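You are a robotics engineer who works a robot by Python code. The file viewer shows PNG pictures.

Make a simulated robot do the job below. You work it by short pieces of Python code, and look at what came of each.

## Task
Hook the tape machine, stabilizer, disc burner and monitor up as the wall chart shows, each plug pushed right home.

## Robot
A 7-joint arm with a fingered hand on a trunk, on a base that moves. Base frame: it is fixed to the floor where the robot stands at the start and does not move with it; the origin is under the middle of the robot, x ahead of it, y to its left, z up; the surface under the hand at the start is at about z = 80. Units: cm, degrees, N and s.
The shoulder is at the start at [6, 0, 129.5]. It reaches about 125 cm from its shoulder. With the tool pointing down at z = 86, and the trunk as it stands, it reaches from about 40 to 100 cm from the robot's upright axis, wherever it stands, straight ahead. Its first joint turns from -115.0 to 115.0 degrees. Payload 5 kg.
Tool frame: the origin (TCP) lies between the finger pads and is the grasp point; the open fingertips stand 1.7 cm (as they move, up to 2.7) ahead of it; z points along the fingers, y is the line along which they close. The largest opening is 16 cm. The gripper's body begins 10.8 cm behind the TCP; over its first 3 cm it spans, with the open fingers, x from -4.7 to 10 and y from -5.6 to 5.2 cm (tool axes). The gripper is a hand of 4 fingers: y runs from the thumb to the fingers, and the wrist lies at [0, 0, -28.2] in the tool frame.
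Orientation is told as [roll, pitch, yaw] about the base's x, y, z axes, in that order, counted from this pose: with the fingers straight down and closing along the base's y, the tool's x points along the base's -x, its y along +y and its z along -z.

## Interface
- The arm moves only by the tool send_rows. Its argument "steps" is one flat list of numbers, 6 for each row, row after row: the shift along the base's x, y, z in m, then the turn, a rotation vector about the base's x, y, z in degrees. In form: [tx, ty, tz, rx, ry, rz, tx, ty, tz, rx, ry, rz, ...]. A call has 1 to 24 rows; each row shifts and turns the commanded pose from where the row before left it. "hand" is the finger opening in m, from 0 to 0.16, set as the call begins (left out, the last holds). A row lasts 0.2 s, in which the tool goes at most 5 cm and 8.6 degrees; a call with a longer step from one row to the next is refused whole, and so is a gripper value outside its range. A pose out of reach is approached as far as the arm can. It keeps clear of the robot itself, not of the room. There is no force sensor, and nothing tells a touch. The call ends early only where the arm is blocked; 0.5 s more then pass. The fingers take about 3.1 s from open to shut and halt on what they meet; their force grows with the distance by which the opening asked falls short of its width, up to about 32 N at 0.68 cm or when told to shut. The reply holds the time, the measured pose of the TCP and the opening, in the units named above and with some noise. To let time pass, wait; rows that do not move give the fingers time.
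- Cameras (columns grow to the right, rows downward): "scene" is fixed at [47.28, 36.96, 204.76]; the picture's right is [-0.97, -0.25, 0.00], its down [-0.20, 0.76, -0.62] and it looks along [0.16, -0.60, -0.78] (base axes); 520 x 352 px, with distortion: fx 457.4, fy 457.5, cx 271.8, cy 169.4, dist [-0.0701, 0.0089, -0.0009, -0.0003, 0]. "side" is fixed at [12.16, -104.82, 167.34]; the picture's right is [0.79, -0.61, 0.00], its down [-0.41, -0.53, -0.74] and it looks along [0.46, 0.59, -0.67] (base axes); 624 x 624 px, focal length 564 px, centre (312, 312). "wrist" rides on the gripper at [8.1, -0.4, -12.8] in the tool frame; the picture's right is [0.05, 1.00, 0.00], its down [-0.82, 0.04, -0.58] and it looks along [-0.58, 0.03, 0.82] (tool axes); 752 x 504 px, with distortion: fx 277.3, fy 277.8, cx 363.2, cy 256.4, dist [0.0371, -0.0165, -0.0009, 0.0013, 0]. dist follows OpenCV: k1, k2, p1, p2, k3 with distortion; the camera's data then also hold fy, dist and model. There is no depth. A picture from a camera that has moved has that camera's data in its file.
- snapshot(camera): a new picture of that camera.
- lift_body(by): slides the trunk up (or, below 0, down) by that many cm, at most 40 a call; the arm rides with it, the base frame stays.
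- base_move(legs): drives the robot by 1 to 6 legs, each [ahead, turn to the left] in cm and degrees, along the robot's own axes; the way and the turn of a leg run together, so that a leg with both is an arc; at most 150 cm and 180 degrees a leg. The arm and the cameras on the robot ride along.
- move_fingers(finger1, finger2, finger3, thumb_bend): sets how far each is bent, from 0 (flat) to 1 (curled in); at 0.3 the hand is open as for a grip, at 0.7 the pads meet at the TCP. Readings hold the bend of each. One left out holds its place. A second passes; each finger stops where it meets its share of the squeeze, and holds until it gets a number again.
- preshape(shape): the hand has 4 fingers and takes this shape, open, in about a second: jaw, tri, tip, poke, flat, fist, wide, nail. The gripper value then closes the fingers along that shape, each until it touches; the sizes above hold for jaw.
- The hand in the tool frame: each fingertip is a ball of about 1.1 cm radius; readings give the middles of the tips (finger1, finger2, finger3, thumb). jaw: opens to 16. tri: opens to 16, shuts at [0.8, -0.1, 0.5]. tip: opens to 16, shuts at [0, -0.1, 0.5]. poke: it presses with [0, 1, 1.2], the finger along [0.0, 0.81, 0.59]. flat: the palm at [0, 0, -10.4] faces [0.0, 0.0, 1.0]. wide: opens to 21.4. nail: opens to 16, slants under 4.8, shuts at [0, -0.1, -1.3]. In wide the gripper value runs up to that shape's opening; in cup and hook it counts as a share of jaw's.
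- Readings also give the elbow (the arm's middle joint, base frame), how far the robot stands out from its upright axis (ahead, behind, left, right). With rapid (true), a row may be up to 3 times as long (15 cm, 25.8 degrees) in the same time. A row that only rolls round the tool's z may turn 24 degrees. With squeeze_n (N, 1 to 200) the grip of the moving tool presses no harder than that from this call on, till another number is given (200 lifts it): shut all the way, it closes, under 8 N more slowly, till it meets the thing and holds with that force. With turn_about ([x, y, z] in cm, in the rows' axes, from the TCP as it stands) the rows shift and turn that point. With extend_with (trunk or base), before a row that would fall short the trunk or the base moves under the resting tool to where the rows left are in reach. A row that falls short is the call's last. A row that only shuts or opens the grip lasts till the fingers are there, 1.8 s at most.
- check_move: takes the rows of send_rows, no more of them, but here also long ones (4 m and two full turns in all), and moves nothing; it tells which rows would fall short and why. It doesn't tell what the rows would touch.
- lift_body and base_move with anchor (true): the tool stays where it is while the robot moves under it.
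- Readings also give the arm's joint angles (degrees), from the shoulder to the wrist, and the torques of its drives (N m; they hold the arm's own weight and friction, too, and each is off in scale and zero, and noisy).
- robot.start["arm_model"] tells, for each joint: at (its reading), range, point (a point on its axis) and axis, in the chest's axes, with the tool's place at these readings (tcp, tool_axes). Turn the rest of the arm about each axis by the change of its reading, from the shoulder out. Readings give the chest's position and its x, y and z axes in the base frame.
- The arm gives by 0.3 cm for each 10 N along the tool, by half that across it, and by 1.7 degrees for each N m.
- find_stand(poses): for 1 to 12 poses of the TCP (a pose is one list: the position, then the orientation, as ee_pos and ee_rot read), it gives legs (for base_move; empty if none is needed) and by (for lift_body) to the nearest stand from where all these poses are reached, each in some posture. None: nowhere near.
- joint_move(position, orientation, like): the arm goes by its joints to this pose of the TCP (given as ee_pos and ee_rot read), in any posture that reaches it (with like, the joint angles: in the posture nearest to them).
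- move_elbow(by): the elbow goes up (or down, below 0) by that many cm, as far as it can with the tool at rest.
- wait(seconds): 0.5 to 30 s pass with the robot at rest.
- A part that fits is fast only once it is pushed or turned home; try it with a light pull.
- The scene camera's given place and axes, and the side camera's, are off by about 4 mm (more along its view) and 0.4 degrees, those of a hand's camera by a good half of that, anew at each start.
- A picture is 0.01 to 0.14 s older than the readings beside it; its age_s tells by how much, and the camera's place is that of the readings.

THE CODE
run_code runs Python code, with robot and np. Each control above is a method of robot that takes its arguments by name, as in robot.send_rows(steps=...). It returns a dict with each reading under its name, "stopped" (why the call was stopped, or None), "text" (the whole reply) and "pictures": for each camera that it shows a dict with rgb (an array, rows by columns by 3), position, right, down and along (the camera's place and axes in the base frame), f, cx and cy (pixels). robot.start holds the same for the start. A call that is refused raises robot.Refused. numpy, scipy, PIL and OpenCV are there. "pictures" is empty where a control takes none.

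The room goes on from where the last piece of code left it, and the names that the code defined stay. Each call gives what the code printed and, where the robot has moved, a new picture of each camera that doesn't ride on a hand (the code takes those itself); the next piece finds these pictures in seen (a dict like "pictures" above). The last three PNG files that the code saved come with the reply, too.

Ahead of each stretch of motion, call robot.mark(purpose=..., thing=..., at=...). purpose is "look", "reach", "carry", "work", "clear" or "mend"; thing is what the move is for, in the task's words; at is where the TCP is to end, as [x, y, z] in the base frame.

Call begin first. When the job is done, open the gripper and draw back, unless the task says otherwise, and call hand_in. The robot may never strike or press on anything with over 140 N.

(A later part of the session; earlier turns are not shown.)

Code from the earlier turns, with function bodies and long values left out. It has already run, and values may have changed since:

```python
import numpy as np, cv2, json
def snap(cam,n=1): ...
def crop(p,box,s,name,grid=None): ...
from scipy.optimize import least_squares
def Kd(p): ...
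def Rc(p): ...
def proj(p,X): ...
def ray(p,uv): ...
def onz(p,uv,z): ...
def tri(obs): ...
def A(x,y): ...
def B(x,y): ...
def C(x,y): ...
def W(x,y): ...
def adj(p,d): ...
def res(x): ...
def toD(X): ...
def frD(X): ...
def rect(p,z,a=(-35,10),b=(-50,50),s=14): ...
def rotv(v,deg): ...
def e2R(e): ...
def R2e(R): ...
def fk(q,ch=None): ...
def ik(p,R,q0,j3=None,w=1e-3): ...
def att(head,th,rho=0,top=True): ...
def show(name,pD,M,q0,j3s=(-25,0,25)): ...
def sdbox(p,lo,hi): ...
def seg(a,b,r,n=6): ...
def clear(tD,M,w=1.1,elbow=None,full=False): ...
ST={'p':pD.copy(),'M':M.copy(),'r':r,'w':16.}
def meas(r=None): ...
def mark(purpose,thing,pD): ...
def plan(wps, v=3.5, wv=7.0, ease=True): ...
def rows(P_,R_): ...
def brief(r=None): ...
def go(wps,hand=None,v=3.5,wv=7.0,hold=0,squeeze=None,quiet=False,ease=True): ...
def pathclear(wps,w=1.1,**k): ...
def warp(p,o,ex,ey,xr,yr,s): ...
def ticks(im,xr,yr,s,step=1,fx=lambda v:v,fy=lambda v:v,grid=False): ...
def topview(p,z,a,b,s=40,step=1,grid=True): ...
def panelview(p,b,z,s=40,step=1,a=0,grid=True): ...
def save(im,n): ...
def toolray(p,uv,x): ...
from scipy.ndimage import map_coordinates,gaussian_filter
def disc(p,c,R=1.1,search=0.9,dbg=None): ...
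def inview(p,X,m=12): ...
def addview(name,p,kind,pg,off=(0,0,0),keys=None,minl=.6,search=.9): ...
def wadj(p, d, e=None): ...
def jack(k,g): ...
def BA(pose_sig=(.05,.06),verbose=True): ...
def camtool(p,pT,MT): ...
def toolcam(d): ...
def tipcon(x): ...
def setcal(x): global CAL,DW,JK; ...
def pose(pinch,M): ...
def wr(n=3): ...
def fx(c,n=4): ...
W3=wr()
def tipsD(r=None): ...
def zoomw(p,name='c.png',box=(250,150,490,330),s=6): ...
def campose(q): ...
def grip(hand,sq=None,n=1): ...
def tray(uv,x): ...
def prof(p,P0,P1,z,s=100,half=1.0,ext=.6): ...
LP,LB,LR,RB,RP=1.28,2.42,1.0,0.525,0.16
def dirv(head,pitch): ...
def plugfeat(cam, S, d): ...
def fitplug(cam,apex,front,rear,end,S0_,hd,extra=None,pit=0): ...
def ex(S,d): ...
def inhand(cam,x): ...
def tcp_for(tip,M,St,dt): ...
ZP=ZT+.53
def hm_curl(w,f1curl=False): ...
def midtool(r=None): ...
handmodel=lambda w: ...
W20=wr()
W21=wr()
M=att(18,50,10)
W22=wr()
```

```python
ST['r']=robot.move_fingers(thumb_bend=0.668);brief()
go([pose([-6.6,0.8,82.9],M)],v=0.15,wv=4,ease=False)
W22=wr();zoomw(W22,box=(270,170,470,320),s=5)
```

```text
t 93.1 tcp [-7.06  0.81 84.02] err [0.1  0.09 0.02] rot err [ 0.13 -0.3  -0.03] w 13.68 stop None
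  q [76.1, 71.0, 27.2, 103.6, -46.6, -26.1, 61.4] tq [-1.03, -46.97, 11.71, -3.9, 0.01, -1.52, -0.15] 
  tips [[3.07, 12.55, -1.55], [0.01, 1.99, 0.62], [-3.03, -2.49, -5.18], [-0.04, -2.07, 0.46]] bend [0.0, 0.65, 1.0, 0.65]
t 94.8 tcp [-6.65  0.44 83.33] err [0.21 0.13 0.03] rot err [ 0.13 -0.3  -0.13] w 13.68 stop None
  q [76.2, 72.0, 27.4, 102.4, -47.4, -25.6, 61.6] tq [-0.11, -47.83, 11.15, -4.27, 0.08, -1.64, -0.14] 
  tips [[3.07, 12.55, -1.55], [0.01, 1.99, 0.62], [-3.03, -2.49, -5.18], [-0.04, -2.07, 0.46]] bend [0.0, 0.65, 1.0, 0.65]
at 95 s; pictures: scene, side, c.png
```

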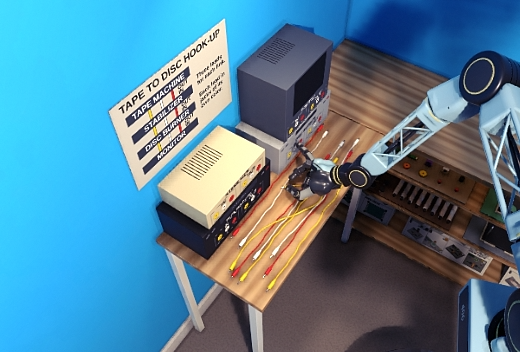

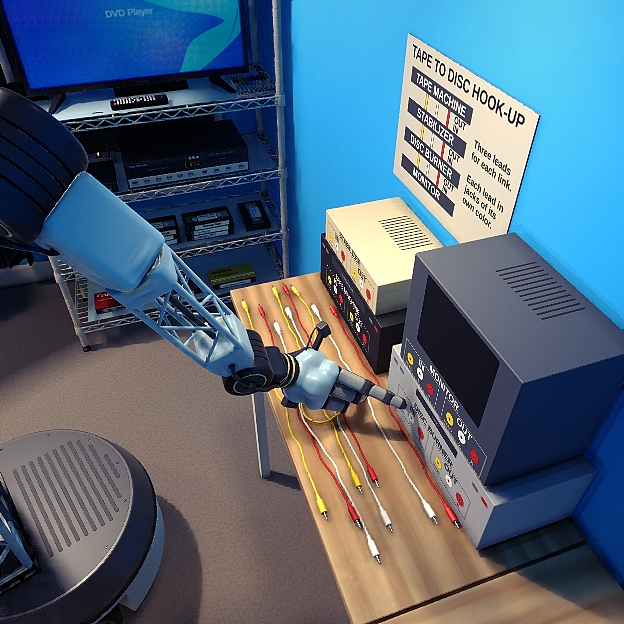

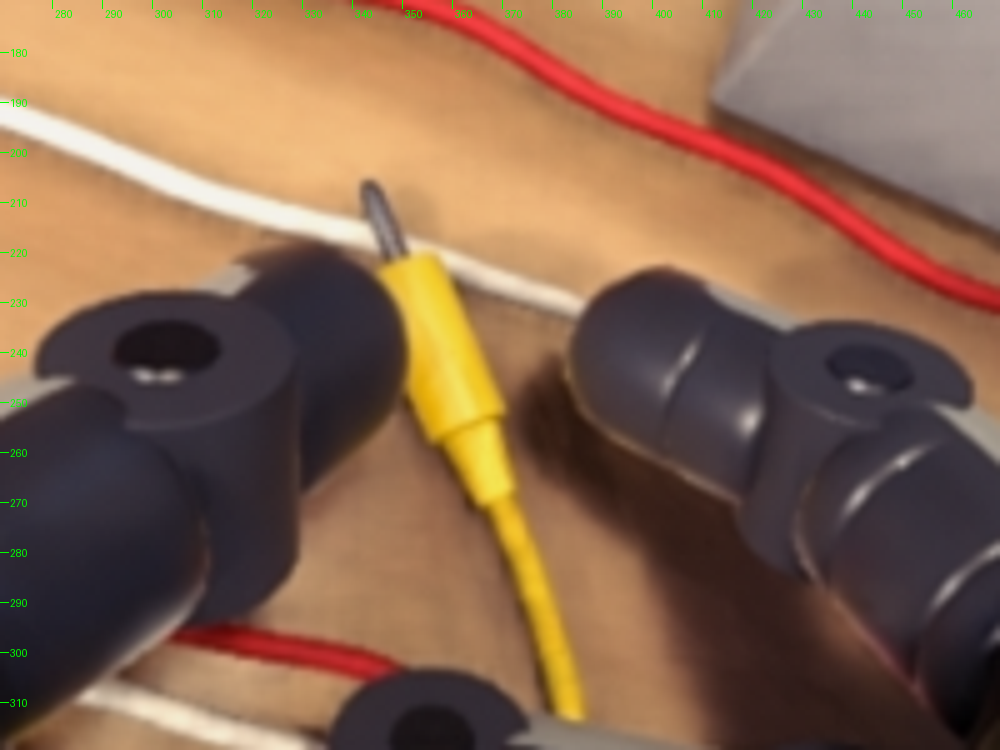

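```python
M2=att(5,51,3)
go([pose([-6.0,1.0,82.2],M),pose([-6.0,0.9,81.68],att(18,51,7))],v=0.6,quiet=True)
go([pose([-6.6,-1.3,81.62],att(12,51,6)),pose([-7.6,-3.6,81.55],M2)],v=0.8,wv=4)
print(tipsD())
W22=wr();zoomw(W22,box=(270,170,470,320),s=5)
save(topview(W22,ZP,(-13,0),(-10,2),55),'a.png')
```

```text
t 98.3 tcp [-7.82 -4.11 81.85] err [ 0.14 -0.05 -0.04] rot err [0.04 0.01 0.06] w 13.68 stop None
  q [77.6, 72.7, 26.4, 101.9, -39.2, -27.7, 66.8] tq [-0.06, -46.23, 9.96, -3.23, 0.05, -1.03, -0.17] 
  tips [[3.07, 12.55, -1.55], [0.01, 1.99, 0.62], [-3.03, -2.49, -5.18], [-0.04, -2.07, 0.46]] bend [0.0, 0.65, 1.0, 0.65]
[[ -6.01 -16.36  85.86]
 [ -7.16  -6.07  81.57]
 [-13.95  -2.11  82.63]
 [ -7.67  -2.04  81.42]]
at 98 s; pictures: scene, side, c.png, a.png
```

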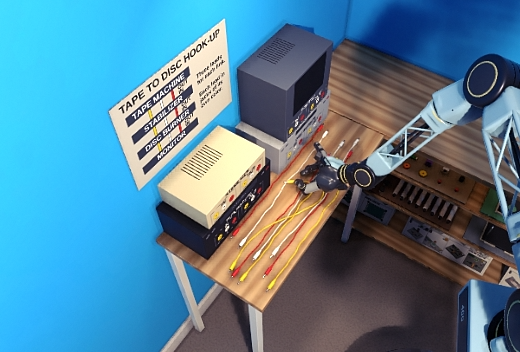

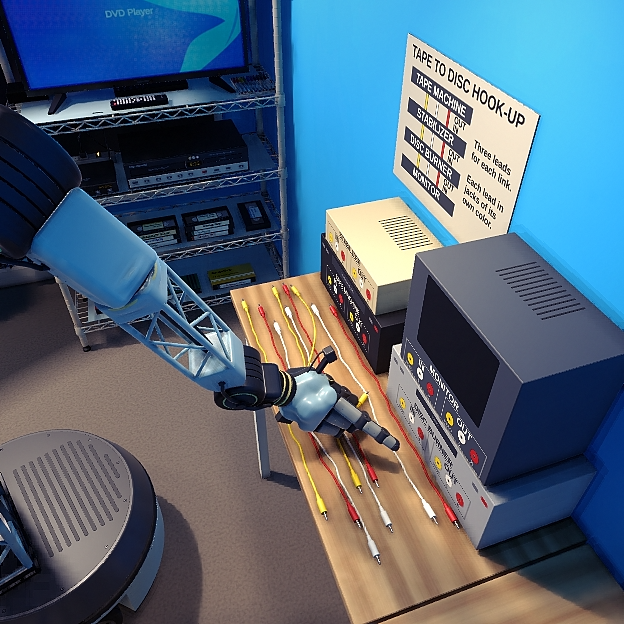

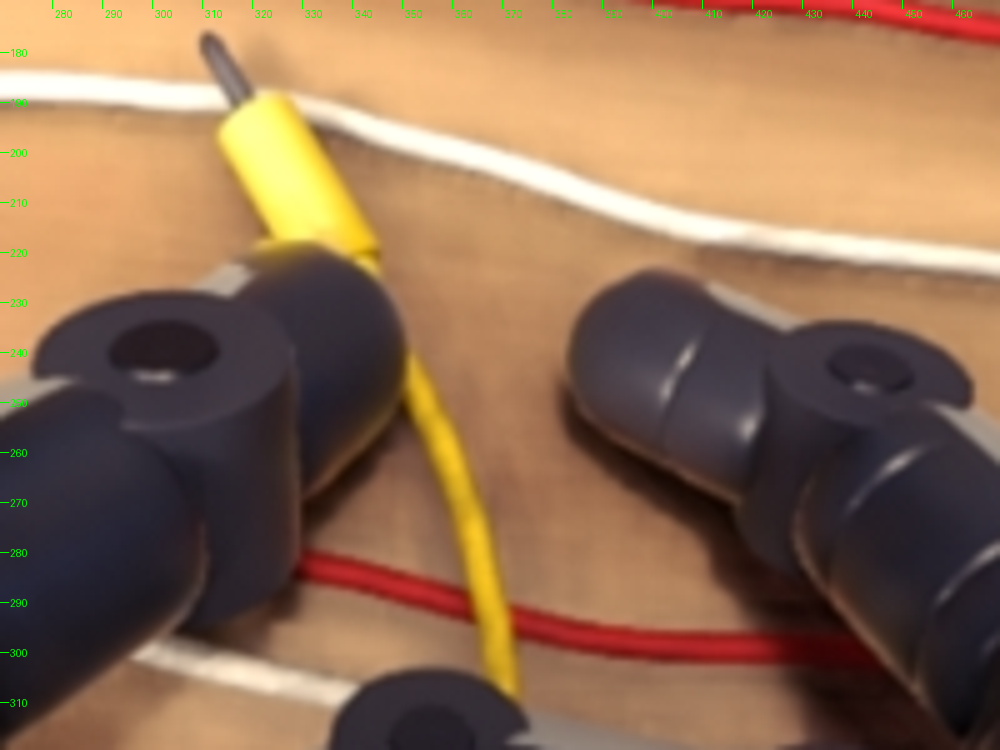

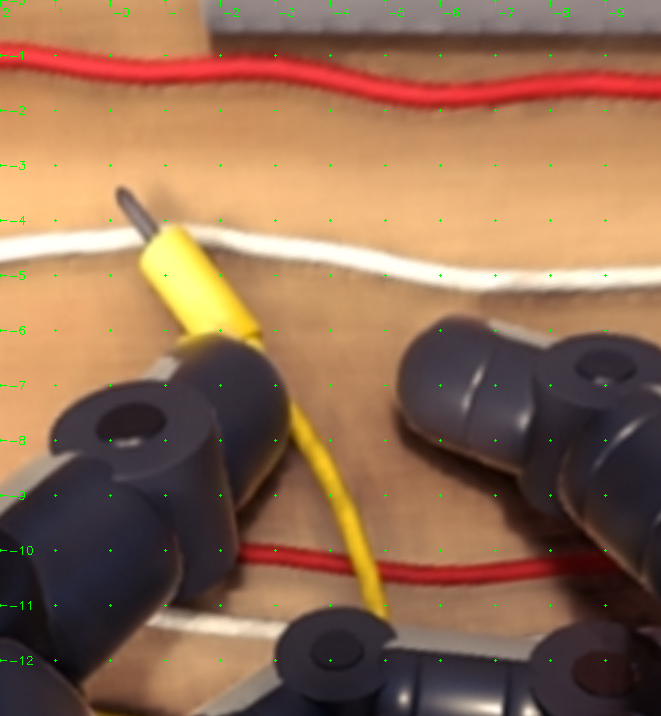

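```python
M3=att(5,51,-3)
go([pose([-7.5,-3.2,81.75],att(5,51,0)),pose([-7.1,-2.0,81.5],M3),pose([-7.1,0.6,81.48],M3)],v=0.7,wv=3)
print(tipsD())
W22=wr();zoomw(W22,box=(270,170,470,320),s=5)
save(topview(W22,ZP,(-13,0),(-7,5),55),'a.png')
```

```text
t 100.6 tcp [-7.38  0.12 81.68] err [ 0.07  0.02 -0.1 ] rot err [ 0.02  0.   -0.26] w 13.65 stop None
  q [78.2, 74.0, 29.6, 103.0, -39.5, -25.8, 69.9] tq [-0.36, -46.56, 12.69, -3.4, -0.31, -1.47, -0.13] 
  tips [[3.07, 12.55, -1.55], [-0.04, 1.72, 0.51], [-3.03, -2.49, -5.18], [-0.04, -2.07, 0.46]] bend [0.0, 0.67, 1.0, 0.66]
[[ -5.61 -12.48  84.37]
 [ -6.87  -1.54  81.24]
 [-13.5    2.06  82.72]
 [ -7.22   2.23  81.47]]
at 101 s; pictures: scene, side, c.png, a.png
```

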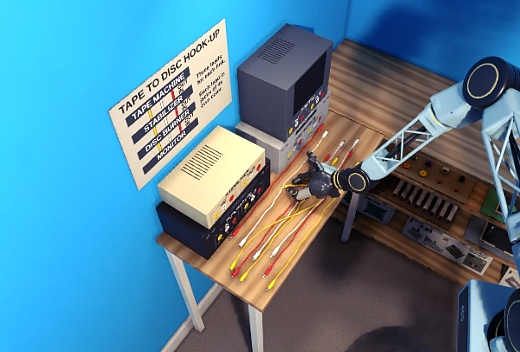

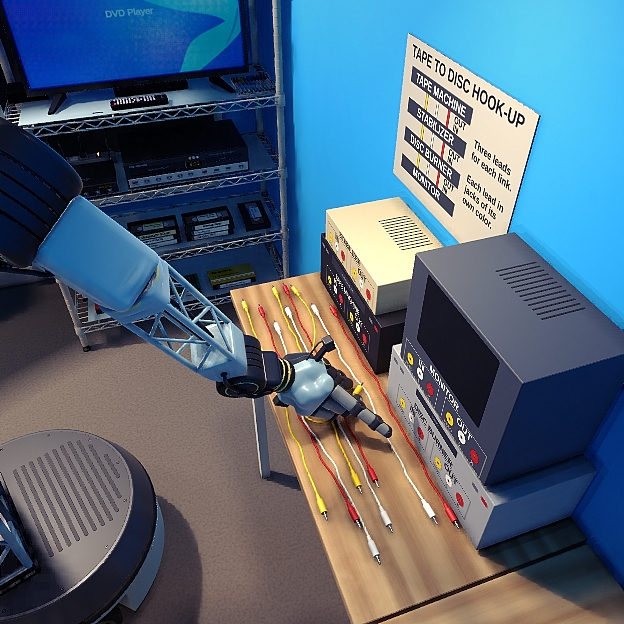

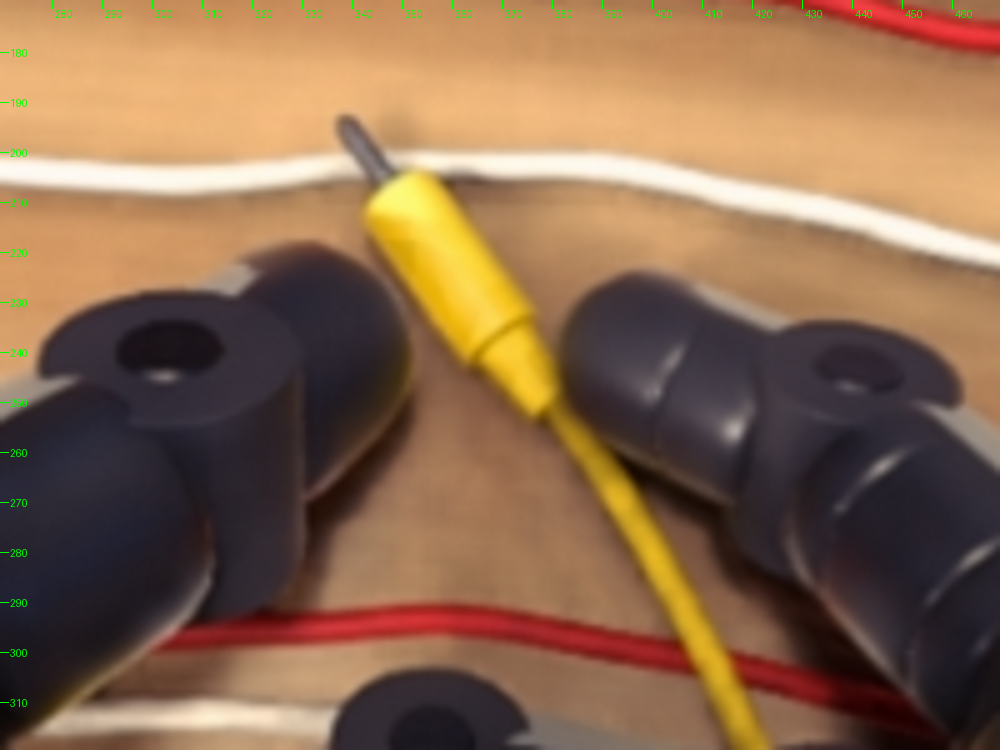

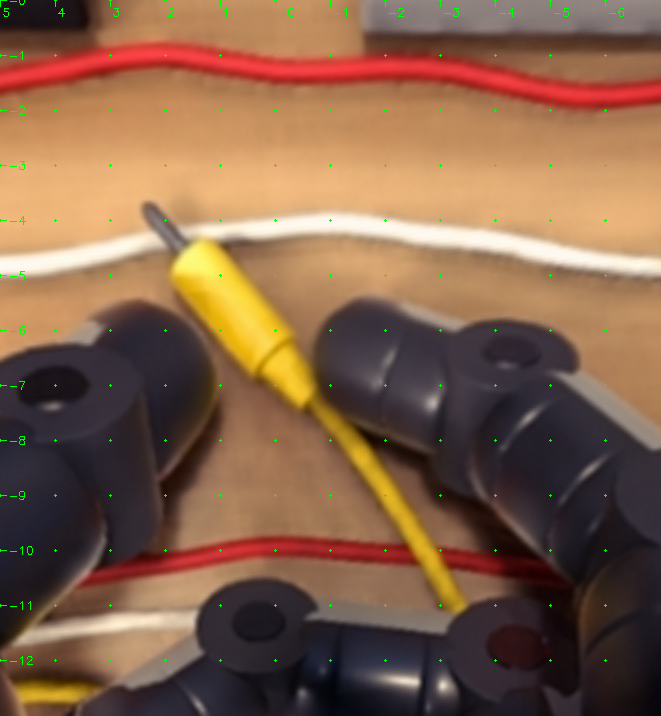

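```python
M3=att(8,51,0)
go([pose([-6.4,0.2,81.55],M3),pose([-6.2,-5,81.55],att(5,51,1)),pose([-6.4,-11.5,81.55],att(-2,51,1))],v=1.3,wv=3)
print(tipsD())
W22=wr();zoomw(W22,box=(270,170,470,320),s=5)
save(topview(W22,ZP,(-13,0),(-18,-6),55),'a.png')
```

```text
t 103.8 tcp [ -6.8  -11.86  81.76] err [ 0.01  0.07 -0.12] rot err [ 0.24 -0.02 -0.22] w 13.55 stop None
  q [81.7, 75.0, 29.0, 95.0, -40.0, -22.5, 71.0] tq [-0.77, -48.82, 11.66, -5.05, 0.01, -1.43, -0.24] 
  tips [[3.07, 12.55, -1.55], [0.0, 1.95, 0.6], [-3.03, -2.49, -5.18], [0.04, -1.87, 0.5]] bend [0.0, 0.65, 1.0, 0.67]
[[ -6.56 -24.38  85.29]
 [ -6.41 -13.83  81.41]
 [-12.63  -9.13  82.63]
 [ -6.31 -10.01  81.45]]
at 104 s; pictures: scene, side, c.png, a.png
```

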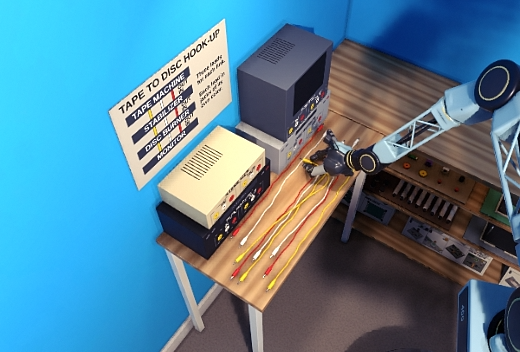

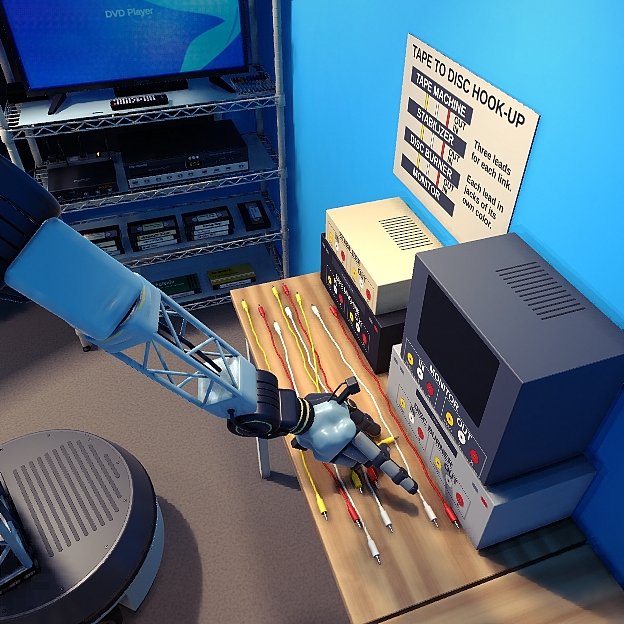

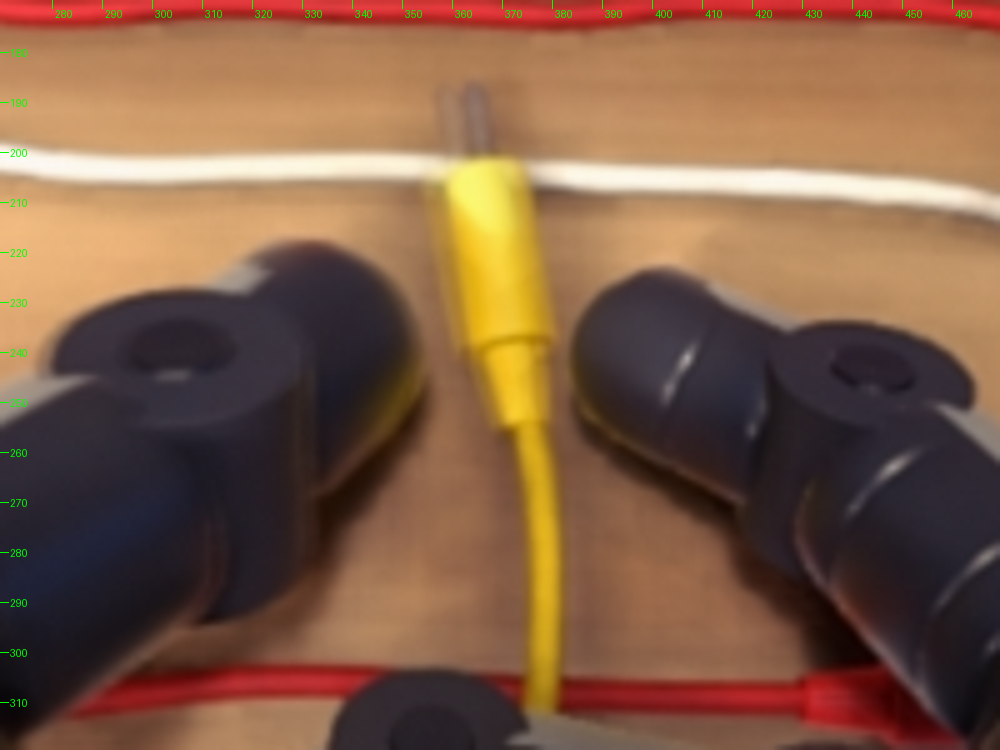

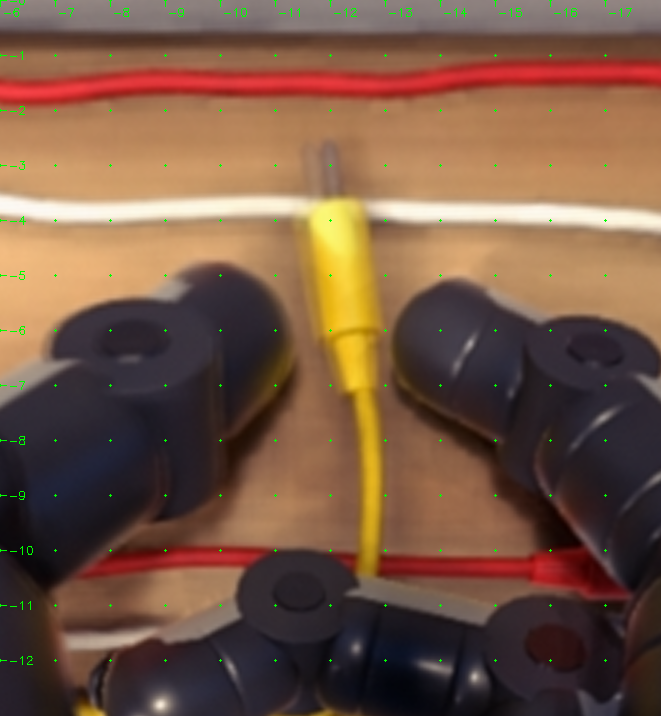

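```python
def tipsnow():
    c=robot.check_move(steps=[0]*6);return toD(np.array(c['fingertips at the last pose, as now bent (base frame)']))
print(tipsnow())
W22=wr();zoomw(W22,box=(270,170,470,320),s=5)
save(topview(W22,ZP,(-11,0),(-18,-6),55),'a.png')
```

```text
[[ -6.56 -24.38  85.3 ]
 [ -6.34 -13.85  81.4 ]
 [-12.6   -9.11  82.7 ]
 [ -6.47  -9.45  81.5 ]]
at 104 s; pictures: scene, side, c.png, a.png
```

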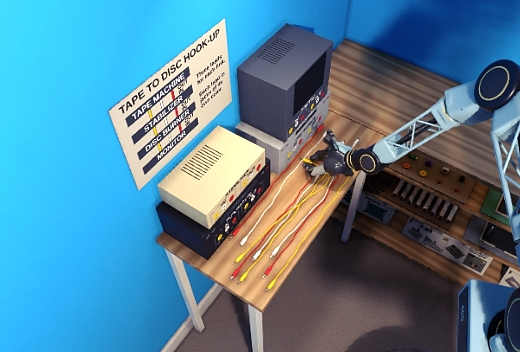

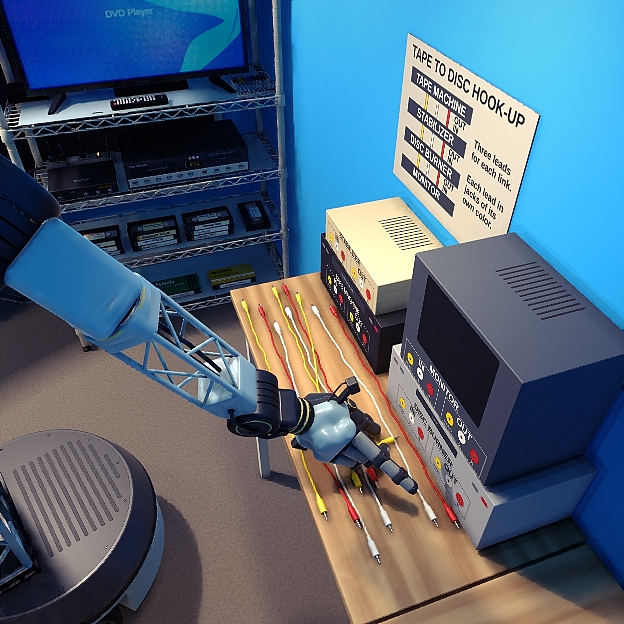

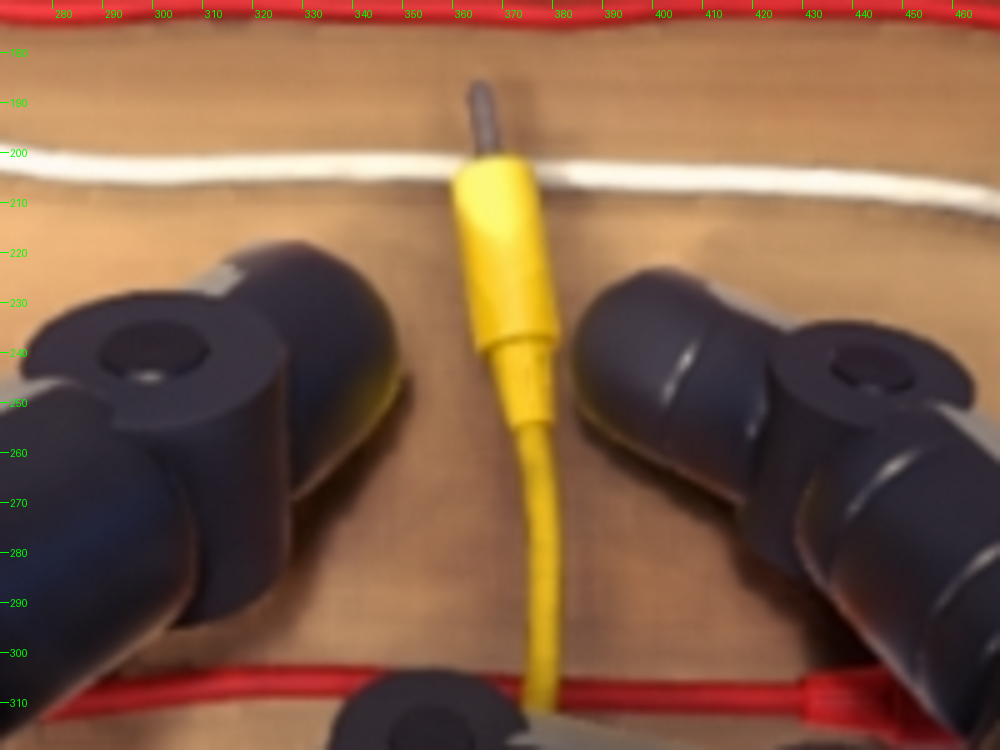

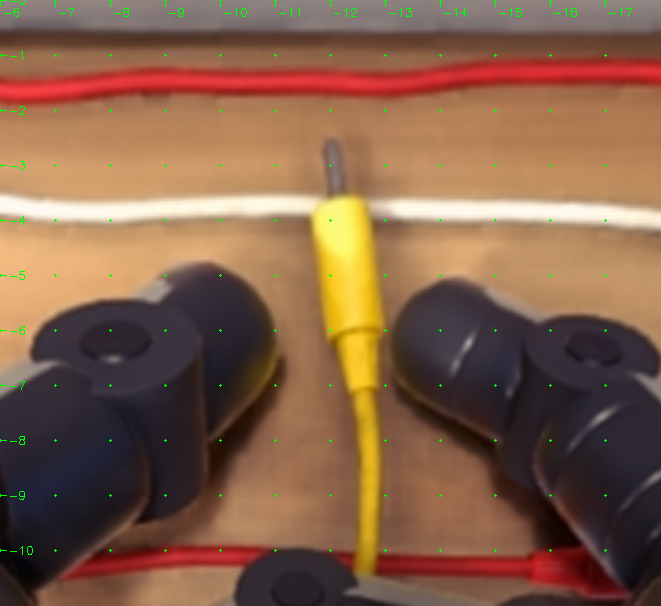

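```python
mark('reach','right plug of the inner yellow lead',[-5.6,-12.4,81.4])
PIN=np.array([0,-2.3+1.7,0.52])
M=att(6,51,-3)
go([pose([-6.0,-12.0,81.75],att(2,51,-1)),pose([-5.6,-12.35,81.7],M),pose([-5.6,-12.35,81.33],M)],v=0.5,wv=3,hold=2)
print(tipsD());print(tipsnow())
W22=wr();zoomw(W22,box=(290,180,440,300),s=7)
```

```text
t 106.3 tcp [ -5.8  -13.05  81.79] err [ 0.14 -0.04  0.16] rot err [-0.1  -0.1  -0.02] w 13.68 stop None
  q [96.9, 89.1, 52.0, 87.4, -67.4, 1.1, 74.1] tq [0.19, -44.67, 16.59, -2.03, 0.04, -0.76, -0.09] 
  tips [[3.07, 12.55, -1.55], [-0.01, 1.97, 0.7], [-2.95, -2.57, -5.35], [-0.06, -2.15, 0.45]] bend [0.0, 0.65, 1.0, 0.66]
[[ -3.76 -25.61  84.51]
 [ -5.06 -14.93  81.24]
 [-12.05 -11.18  82.98]
 [ -5.72 -10.87  81.57]]
[[ -3.93 -25.6   84.2 ]
 [ -5.17 -14.82  81.  ]
 [-12.05 -11.04  82.7 ]
 [ -5.79 -10.81  81.4 ]]
at 107 s; pictures: scene, side, c.png
```

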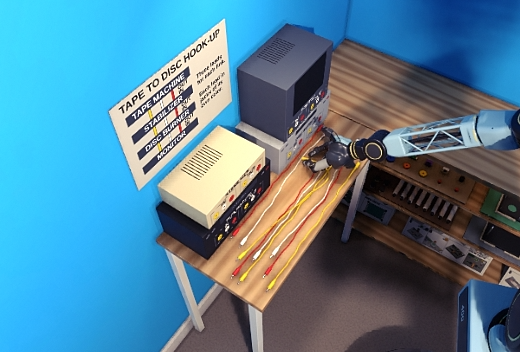

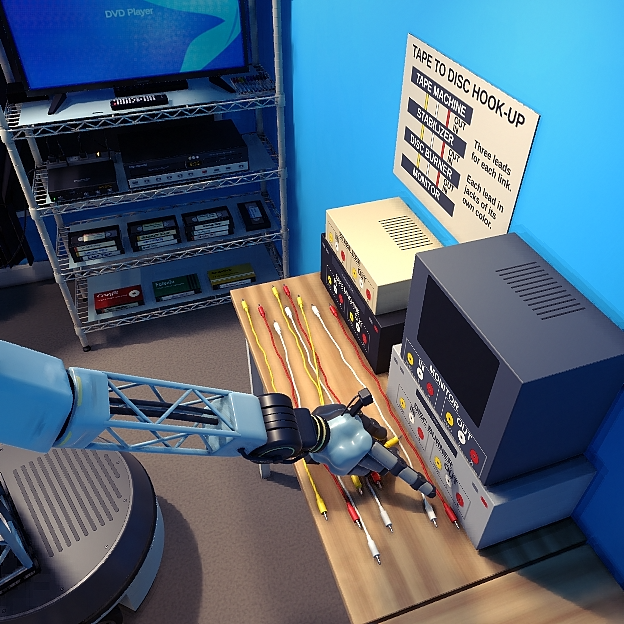

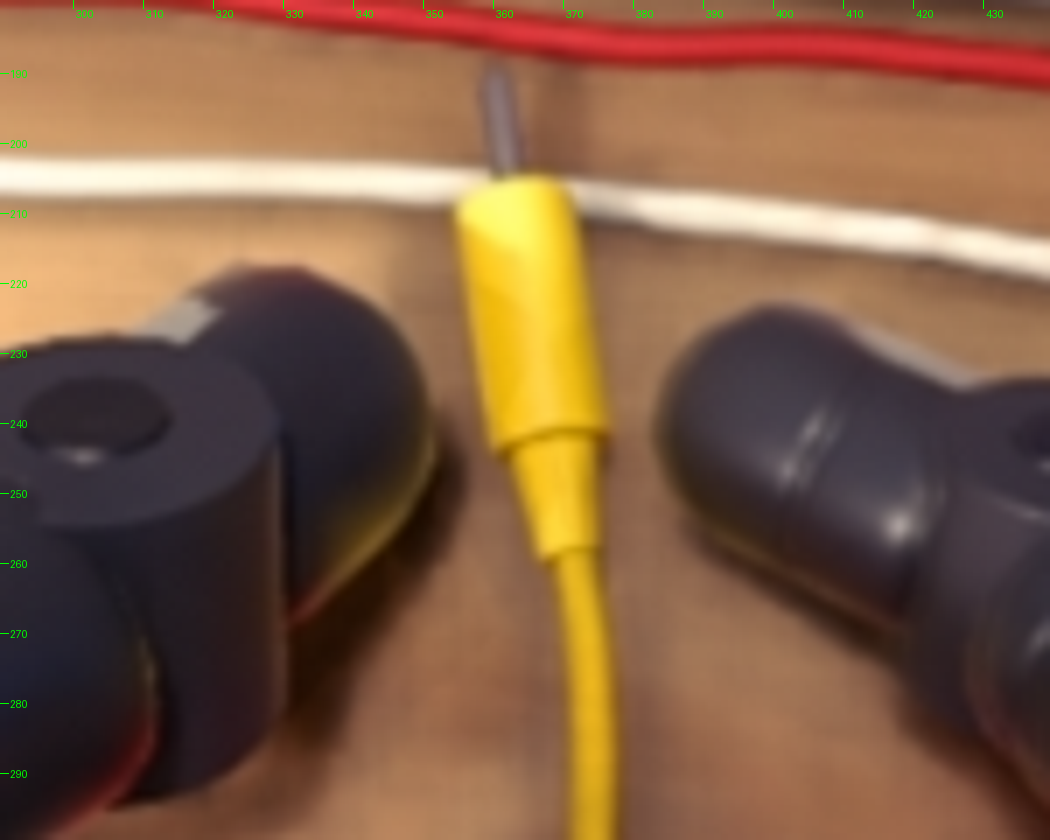

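```python
def contour(cam,S,d):
    o=toD(cam['position']);v=S-d*1-o;v/=np.linalg.norm(v);side=np.cross(d,v);side/=np.linalg.norm(side);up=np.cross(side,d)
    if up@v>0: up=-up
    P=[];N=[];K=[]
    for sg in (1,-1):
        for s in (.35,.55,.75,.95): P.append(S+d*s+side*sg*RP);N.append(side*sg);K.append('pin')
        for s in np.arange(-.2,-2.3,-.2): P.append(S+d*s+side*sg*RB);N.append(side*sg);K.append('body')
        for s in (.25,.45,.65,.85): P.append(S-d*(LB+s)+side*sg*(.40-.12*s));N.append(side*sg);K.append('rel')
    c=S+d*(LP-RP);vv=(c-o)/np.linalg.norm(c-o);t=d-vv*(d@vv);t/=np.linalg.norm(t)
    for an in (-.35,0,.35): n=t*np.cos(an)+side*np.sin(an);P.append(c+n*RP);N.append(n);K.append('apex')
    vs=(S-o)/np.linalg.norm(S-o);sg=1 if d@vs>0 else -1
    for l in (-.38,-.3,.3,.38): P.append(S+side*l+sg*up*np.sqrt((RB-.04)**2-l*l));N.append(d);K.append('front')
    for l in (-.2,-.1,0,.1,.2): P.append(S-d*LB+side*l+up*np.sqrt((RB-.03)**2-l*l));N.append(-d);K.append('rear')
    P=np.array(P);U=proj(cam,frD(P));V=proj(cam,frD(P+.05*np.array(N)))-U
    return U,V/np.linalg.norm(V,axis=1)[:,None],np.array(K)
def fingermask(cam,U,marg=2.0):
    t=np.array(cam['rd']['fingertips']);TC=toolcam(DW);bad=np.zeros(len(U),bool)
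    for tip,dv,r in ((t[3],[0,-.9,-2.56],1.25),(t[1],[0,1.46,-2.25],1.1)):
        if tip[2]<-.3: dv=[0,np.sign(dv[1])*2.3,-.9]
        for s in np.linspace(0,1,5):
            c=tip*[0,1,1]+np.array(dv)*s;u=proj(TC,c)[0];rad=r*277/np.linalg.norm(c-TC['position'])
            bad|=np.linalg.norm(U-u,axis=1)<rad+marg
    return bad
def colscore(rgb,col):
    R,G,Bl=[rgb[...,i].astype(float) for i in range(3)]
    if col=='y': return np.clip(((G-Bl)/(R+20)-.33)/.2,0,1)*(R>70)
    if col=='r': return np.clip(((R-G)/(R+10)-.5)/.15,0,1)*(R>45)
    return np.clip((Bl/(R+5)-.72)/.1,0,1)*np.clip((G-95)/35,0,1)
def edges(cam,U,V,K,rng):
    im=cam.setdefault('sm',[gaussian_filter(cam['rgb'][...,k].astype(float),.5) for k in range(3)])
    t=np.arange(-rng,rng+.01,.125);X=U[:,None]+V[:,None]*t[None,:,None]
    pr=np.stack([map_coordinates(k,[X[...,1],X[...,0]],order=3,mode='nearest',prefilter=False) for k in im],-1)
    g=np.linalg.norm(np.gradient(pr,axis=1),axis=-1)*8
    lum=pr.sum(-1);r=K=='rear';g[r]=np.maximum((lum[r,:1]+lum[r,-1:])/2-lum[r],0)/2
    g=g*np.exp(-.5*(t/(rng*1.1))**2);w=np.maximum(g-.7*g.max(1,keepdims=True),0)
    i=g.argmax(1);w*=np.abs(t[None]-t[i][:,None])<1.1
    return (w*t).sum(1)/(w.sum(1)+1e-9),g.max(1)
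def refine(cam,x,free,prior=None,its=(3,2,1.6,1.6),show=None):
    x=np.array(x,float);free=list(free)
    for rng in its:
        U,V,K=contour(cam,x[:3],dirv(x[3],x[4]));off,g=edges(cam,U,V,K,rng);T=U+V*off[:,None]
        w=np.clip(g/12,0,1)*~fingermask(cam,U)*np.array([{'pin':1,'body':1,'rel':.5,'apex':1.3,'front':1,'rear':.7}[k] for k in K])
        def f(y):
            xx=x.copy();xx[free]=y;U2=contour(cam,xx[:3],dirv(xx[3],xx[4]))[0]
            r=((U2-T)*V).sum(1)*w/.35
            return r if prior is None else np.r_[r,prior(xx)]
        s=least_squares(f,x[free],loss='cauchy',f_scale=1.5,x_scale=np.array([.1,.1,.1,2,2])[free]);x[free]=s.x
    sd=np.sqrt(np.diag(np.linalg.inv(s.jac.T@s.jac+1e-9*np.eye(len(free)))))
    U,V,K=contour(cam,x[:3],dirv(x[3],x[4]));e=((T-U)*V).sum(1)
    info={k:round(float(np.median(e[(K==k)&(w>.2)])),2) for k in set(K) if ((K==k)&(w>.2)).any()}
    if show:
        c=U.mean(0).astype(int);box=(c[0]-55,c[1]-55,c[0]+55,c[1]+55);sc=7
        im=np.array(crop(cam,box,sc,show,10))
        for u,ww in zip(U,w): cv2.circle(im,tuple(np.round((u-box[:2]+.5)*sc).astype(int)),2,(0,255,255) if ww>.2 else (255,0,255),-1)
        save(im,show)
    return x,sd,info
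def findplug(cam,col,S0_,hd0,R=1.5,dh=25,z=None,show='c.png'):
    z=z or ZP;s=20;h=R+4.5
    im=warp(cam,[S0_[0],S0_[1],z],[1,0,0],[0,1,0],(-h,h),(-h,h),s);m=colscore(im,col).astype(np.float32)
    g=np.arange(-4,4.001,1/s);X,Y=np.meshgrid(g,g);best=(-9,)
    for hd in np.arange(hd0-dh,hd0+dh+.1,2.5):
        c,sn=np.cos(np.radians(hd)),np.sin(np.radians(hd));u=X*c+Y*sn;v=np.abs(-X*sn+Y*c)
        ins=((u<0)&(u>-LB)&(v<RB))|((u<=-LB)&(u>-LB-LR)&(v<.33));out=(u<.6)&(u>-3.6)&(v<.9)&~ins&~((u<-3)&(v<.25))
        k=(ins/ins.sum()-.7*out/out.sum()).astype(np.float32);r=cv2.filter2D(m,-1,k)
        n=r.shape[0]//2;w=int(R*s);rr=r[n-w:n+w+1,n-w:n+w+1];i=np.unravel_index(rr.argmax(),rr.shape)
        if rr[i]>best[0]: best=(rr[i],S0_[0]+(i[1]-w)/s,S0_[1]+(i[0]-w)/s,hd)
    x,sd,info=refine(cam,[best[1],best[2],z,best[3],0],[0,1,3],show=show)
    print('plug',col,x,'score %.2f'%best[0],info);return x
for cam,col,S,hd in [(W22,'y',(-3.3,-12.4),12),(W3,'y',(-6.87,-19.7),-90),(W3,'w',(-4.1,-28.4),-90),(W3,'r',(-1.2,-30.2),-90)]:
    x=findplug(cam,col,S,hd,show='c.png' if cam is W22 else None);print('  free',refine(cam,x,range(5)))
```

```text
plug y [ -3.06 -12.33  80.61  16.31   0.  ] score 0.92 {np.str_('body'): -0.17, np.str_('rear'): 0.05, np.str_('apex'): -0.11, np.str_('rel'): -0.63, np.str_('pin'): -0.31, np.str_('front'): 0.08}
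  free (array([ -2.69, -12.25,  80.17,  16.93,  12.98]), array([0.07, 0.01, 0.13, 0.3 , 1.78]), {np.str_('body'): 0.04, np.str_('rear'): -0.05, np.str_('apex'): -0.05, np.str_('rel'): -0.28, np.str_('pin'): -0.33, np.str_('front'): 0.18})
plug y [ -6.86 -19.61  80.61 -89.92   0.  ] score 0.93 {np.str_('body'): -0.02, np.str_('rear'): -0.05, np.str_('apex'): 0.16, np.str_('rel'): -0.64, np.str_('pin'): 0.21, np.str_('front'): -0.26}
  free (array([ -6.89, -19.77,  80.28, -89.61,   3.1 ]), array([0.02, 0.08, 0.18, 0.31, 1.46]), {np.str_('body'): 0.13, np.str_('rear'): -0.12, np.str_('apex'): 0.05, np.str_('rel'): -0.49, np.str_('pin'): 0.26, np.str_('front'): -0.15})
plug w [ -4.18 -27.95  80.61 -88.56   0.  ] score 0.89 {np.str_('body'): -0.17, np.str_('rear'): 0.35, np.str_('apex'): 0.0, np.str_('rel'): -0.5, np.str_('pin'): 0.01, np.str_('front'): 0.22}
  free (array([ -4.14, -28.44,  80.1 , -88.75,   2.28]), array([0.01, 0.16, 0.17, 0.27, 0.73]), {np.str_('body'): -0.02, np.str_('rear'): 0.15, np.str_('apex'): -0.1, np.str_('rel'): -0.35, np.str_('pin'): 0.03, np.str_('front'): 0.35})
plug r [ -1.2  -29.75  80.61 -89.85   0.  ] score 0.89 {np.str_('body'): -0.07, np.str_('rear'): 0.66, np.str_('apex'): 0.17, np.str_('rel'): -0.5, np.str_('pin'): 0.19, np.str_('front'): 0.1}
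  free (array([ -1.63, -27.82,  82.45, -90.35,  -4.08]), array([0.03, 0.15, 0.14, 0.33, 0.56]), {np.str_('body'): -0.01, np.str_('rear'): -0.08, np.str_('apex'): 0.09, np.str_('rel'): 0.41, np.str_('pin'): 0.13, np.str_('front'): -0.16})
at 107 s; pictures: c.png
```

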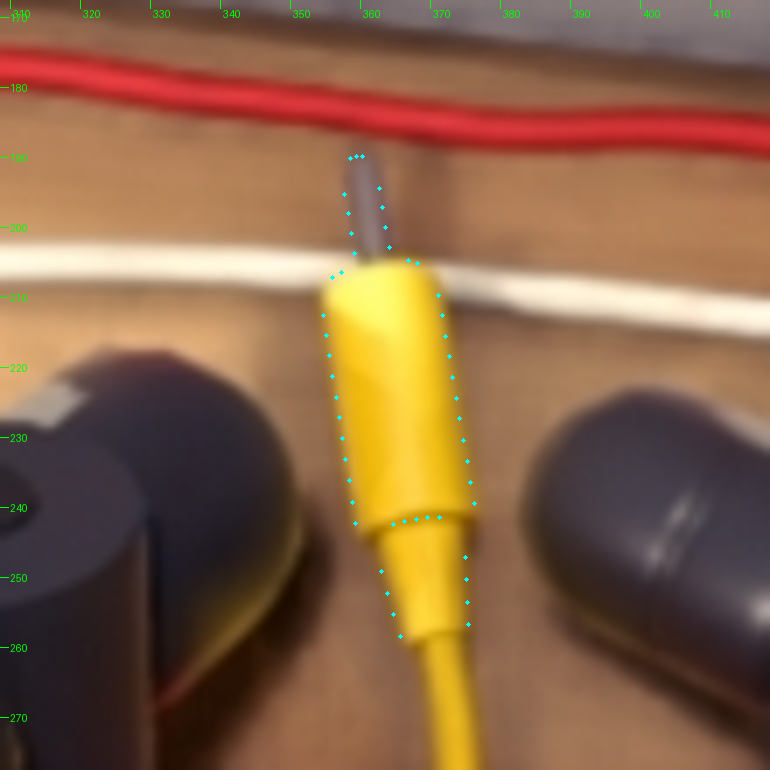

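```python
import inspect
_c=contour
def contour(cam,S,d):
    U,V,K=_c(cam,S,d);U=U.copy();U[K=='rel']-=V[K=='rel']*.5;return U,V,[str(k) for k in K] and np.array([str(k) for k in K],object)
PIN=np.array([0,-2.15+1.72,0.52])
M=att(12,48.5,-2.5)
tg=np.array([-4.74,-12.81,81.33])
print(clear(*pose(tg,M),w=1.9))
go([pose([-5.4,-12.5,81.95],att(8,48.5,-1)),pose(tg+[0,0,.6],M),pose(tg,M)],v=0.5,wv=3)
print(tipsD())
W23=wr();x=findplug(W23,'y',(-3.06,-12.33),16,R=1)
def rel(x):
    tp=tipsD();d=dirv(x[3],0);n=np.array([-d[1],d[0],0]);S=x[:3]
    for nm,t in (('thumb',tp[3]),('finger',tp[1])): print('  ',nm,'behind shoulder %.2f  left %.2f  above %.2f'%((S-t)@d,(t-S)@n,t[2]-S[2]))
def tipsD(cam=None):
    if cam is None: pT,MT=meas();t=ST['r']['fingertips']
    else: pT,MT=campose(cam);t=cam['rd']['fingertips']
    return np.array([pT+MT@v for v in t])
def rel(cam,x):
    tp=tipsD(cam);d=dirv(x[3],0);n=np.array([-d[1],d[0],0]);S=x[:3]
    for nm,t in (('thumb',tp[3]),('finger',tp[1])): print('  ',nm,'behind shoulder %.2f  left %.2f  above %.2f'%((S-t)@d,(t-S)@n,t[2]-S[2]))
rel(W23,x)
```

```text
[('f2/table', -0.3), ('f1/burn', -0.1), ('thumb/table', 0.1)]
t 109.7 tcp [ -5.04 -13.21  81.78] err [-0.01  0.11  0.12] rot err [-0.02 -0.17  0.08] w 13.65 stop None
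  q [100.7, 98.6, 65.5, 82.3, -70.1, 18.3, 61.5] tq [-0.43, -45.7, 18.7, 1.59, 0.38, -0.99, 0.02] 
  tips [[3.07, 12.55, -1.55], [0.05, 2.06, 0.57], [-3.02, -2.55, -5.26], [-0.06, -2.15, 0.45]] bend [0.0, 0.65, 1.0, 0.66]
[[ -1.54 -25.43  84.57]
 [ -4.16 -15.11  81.35]
 [-11.37 -12.02  83.09]
 [ -5.2  -11.04  81.53]]
plug y [ -2.88 -12.53  80.61   9.35   0.  ] score 0.92 {'body': -0.12, 'rear': 1.15, 'apex': 0.34, 'rel': 0.04, 'pin': -0.32, 'front': 0.0}
   thumb behind shoulder 2.01  left 1.78  above 0.87
   finger behind shoulder 1.66  left -2.42  above 0.70
at 110 s; pictures: scene, side, c.png
```

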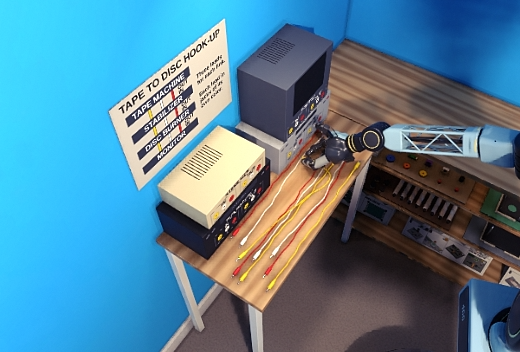

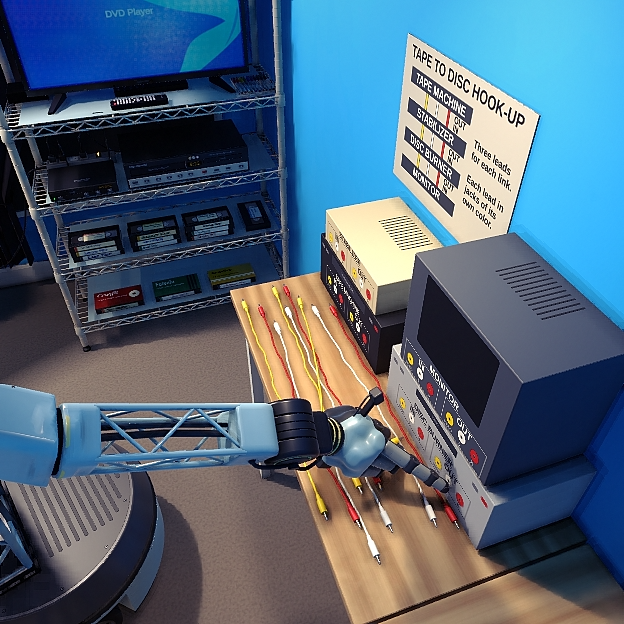

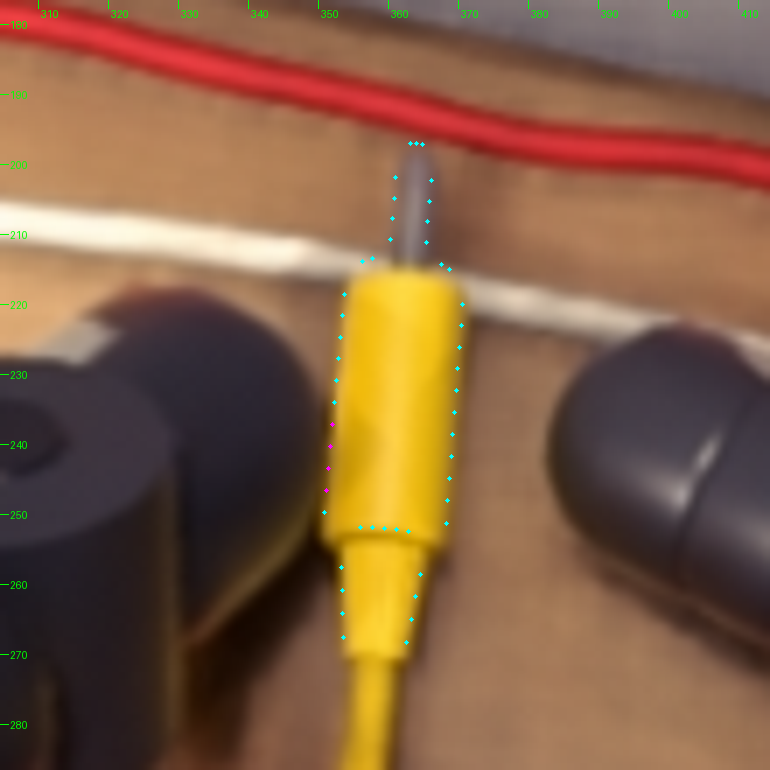

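```python
import inspect
cw=wr(); cs=fx('scene'); cd=fx('side')
from PIL import Image
Image.fromarray(cw['rgb'].astype(np.uint8)).resize((1504,1008),Image.LANCZOS).save('w.png')
Image.fromarray(cs['rgb'].astype(np.uint8)).resize((1560,1056),Image.LANCZOS).save('s.png')
Image.fromarray(cd['rgb'].astype(np.uint8)).resize((1248,1248),Image.LANCZOS).save('d.png')
```

```text
at 111 s; pictures: w.png, s.png, d.png
```

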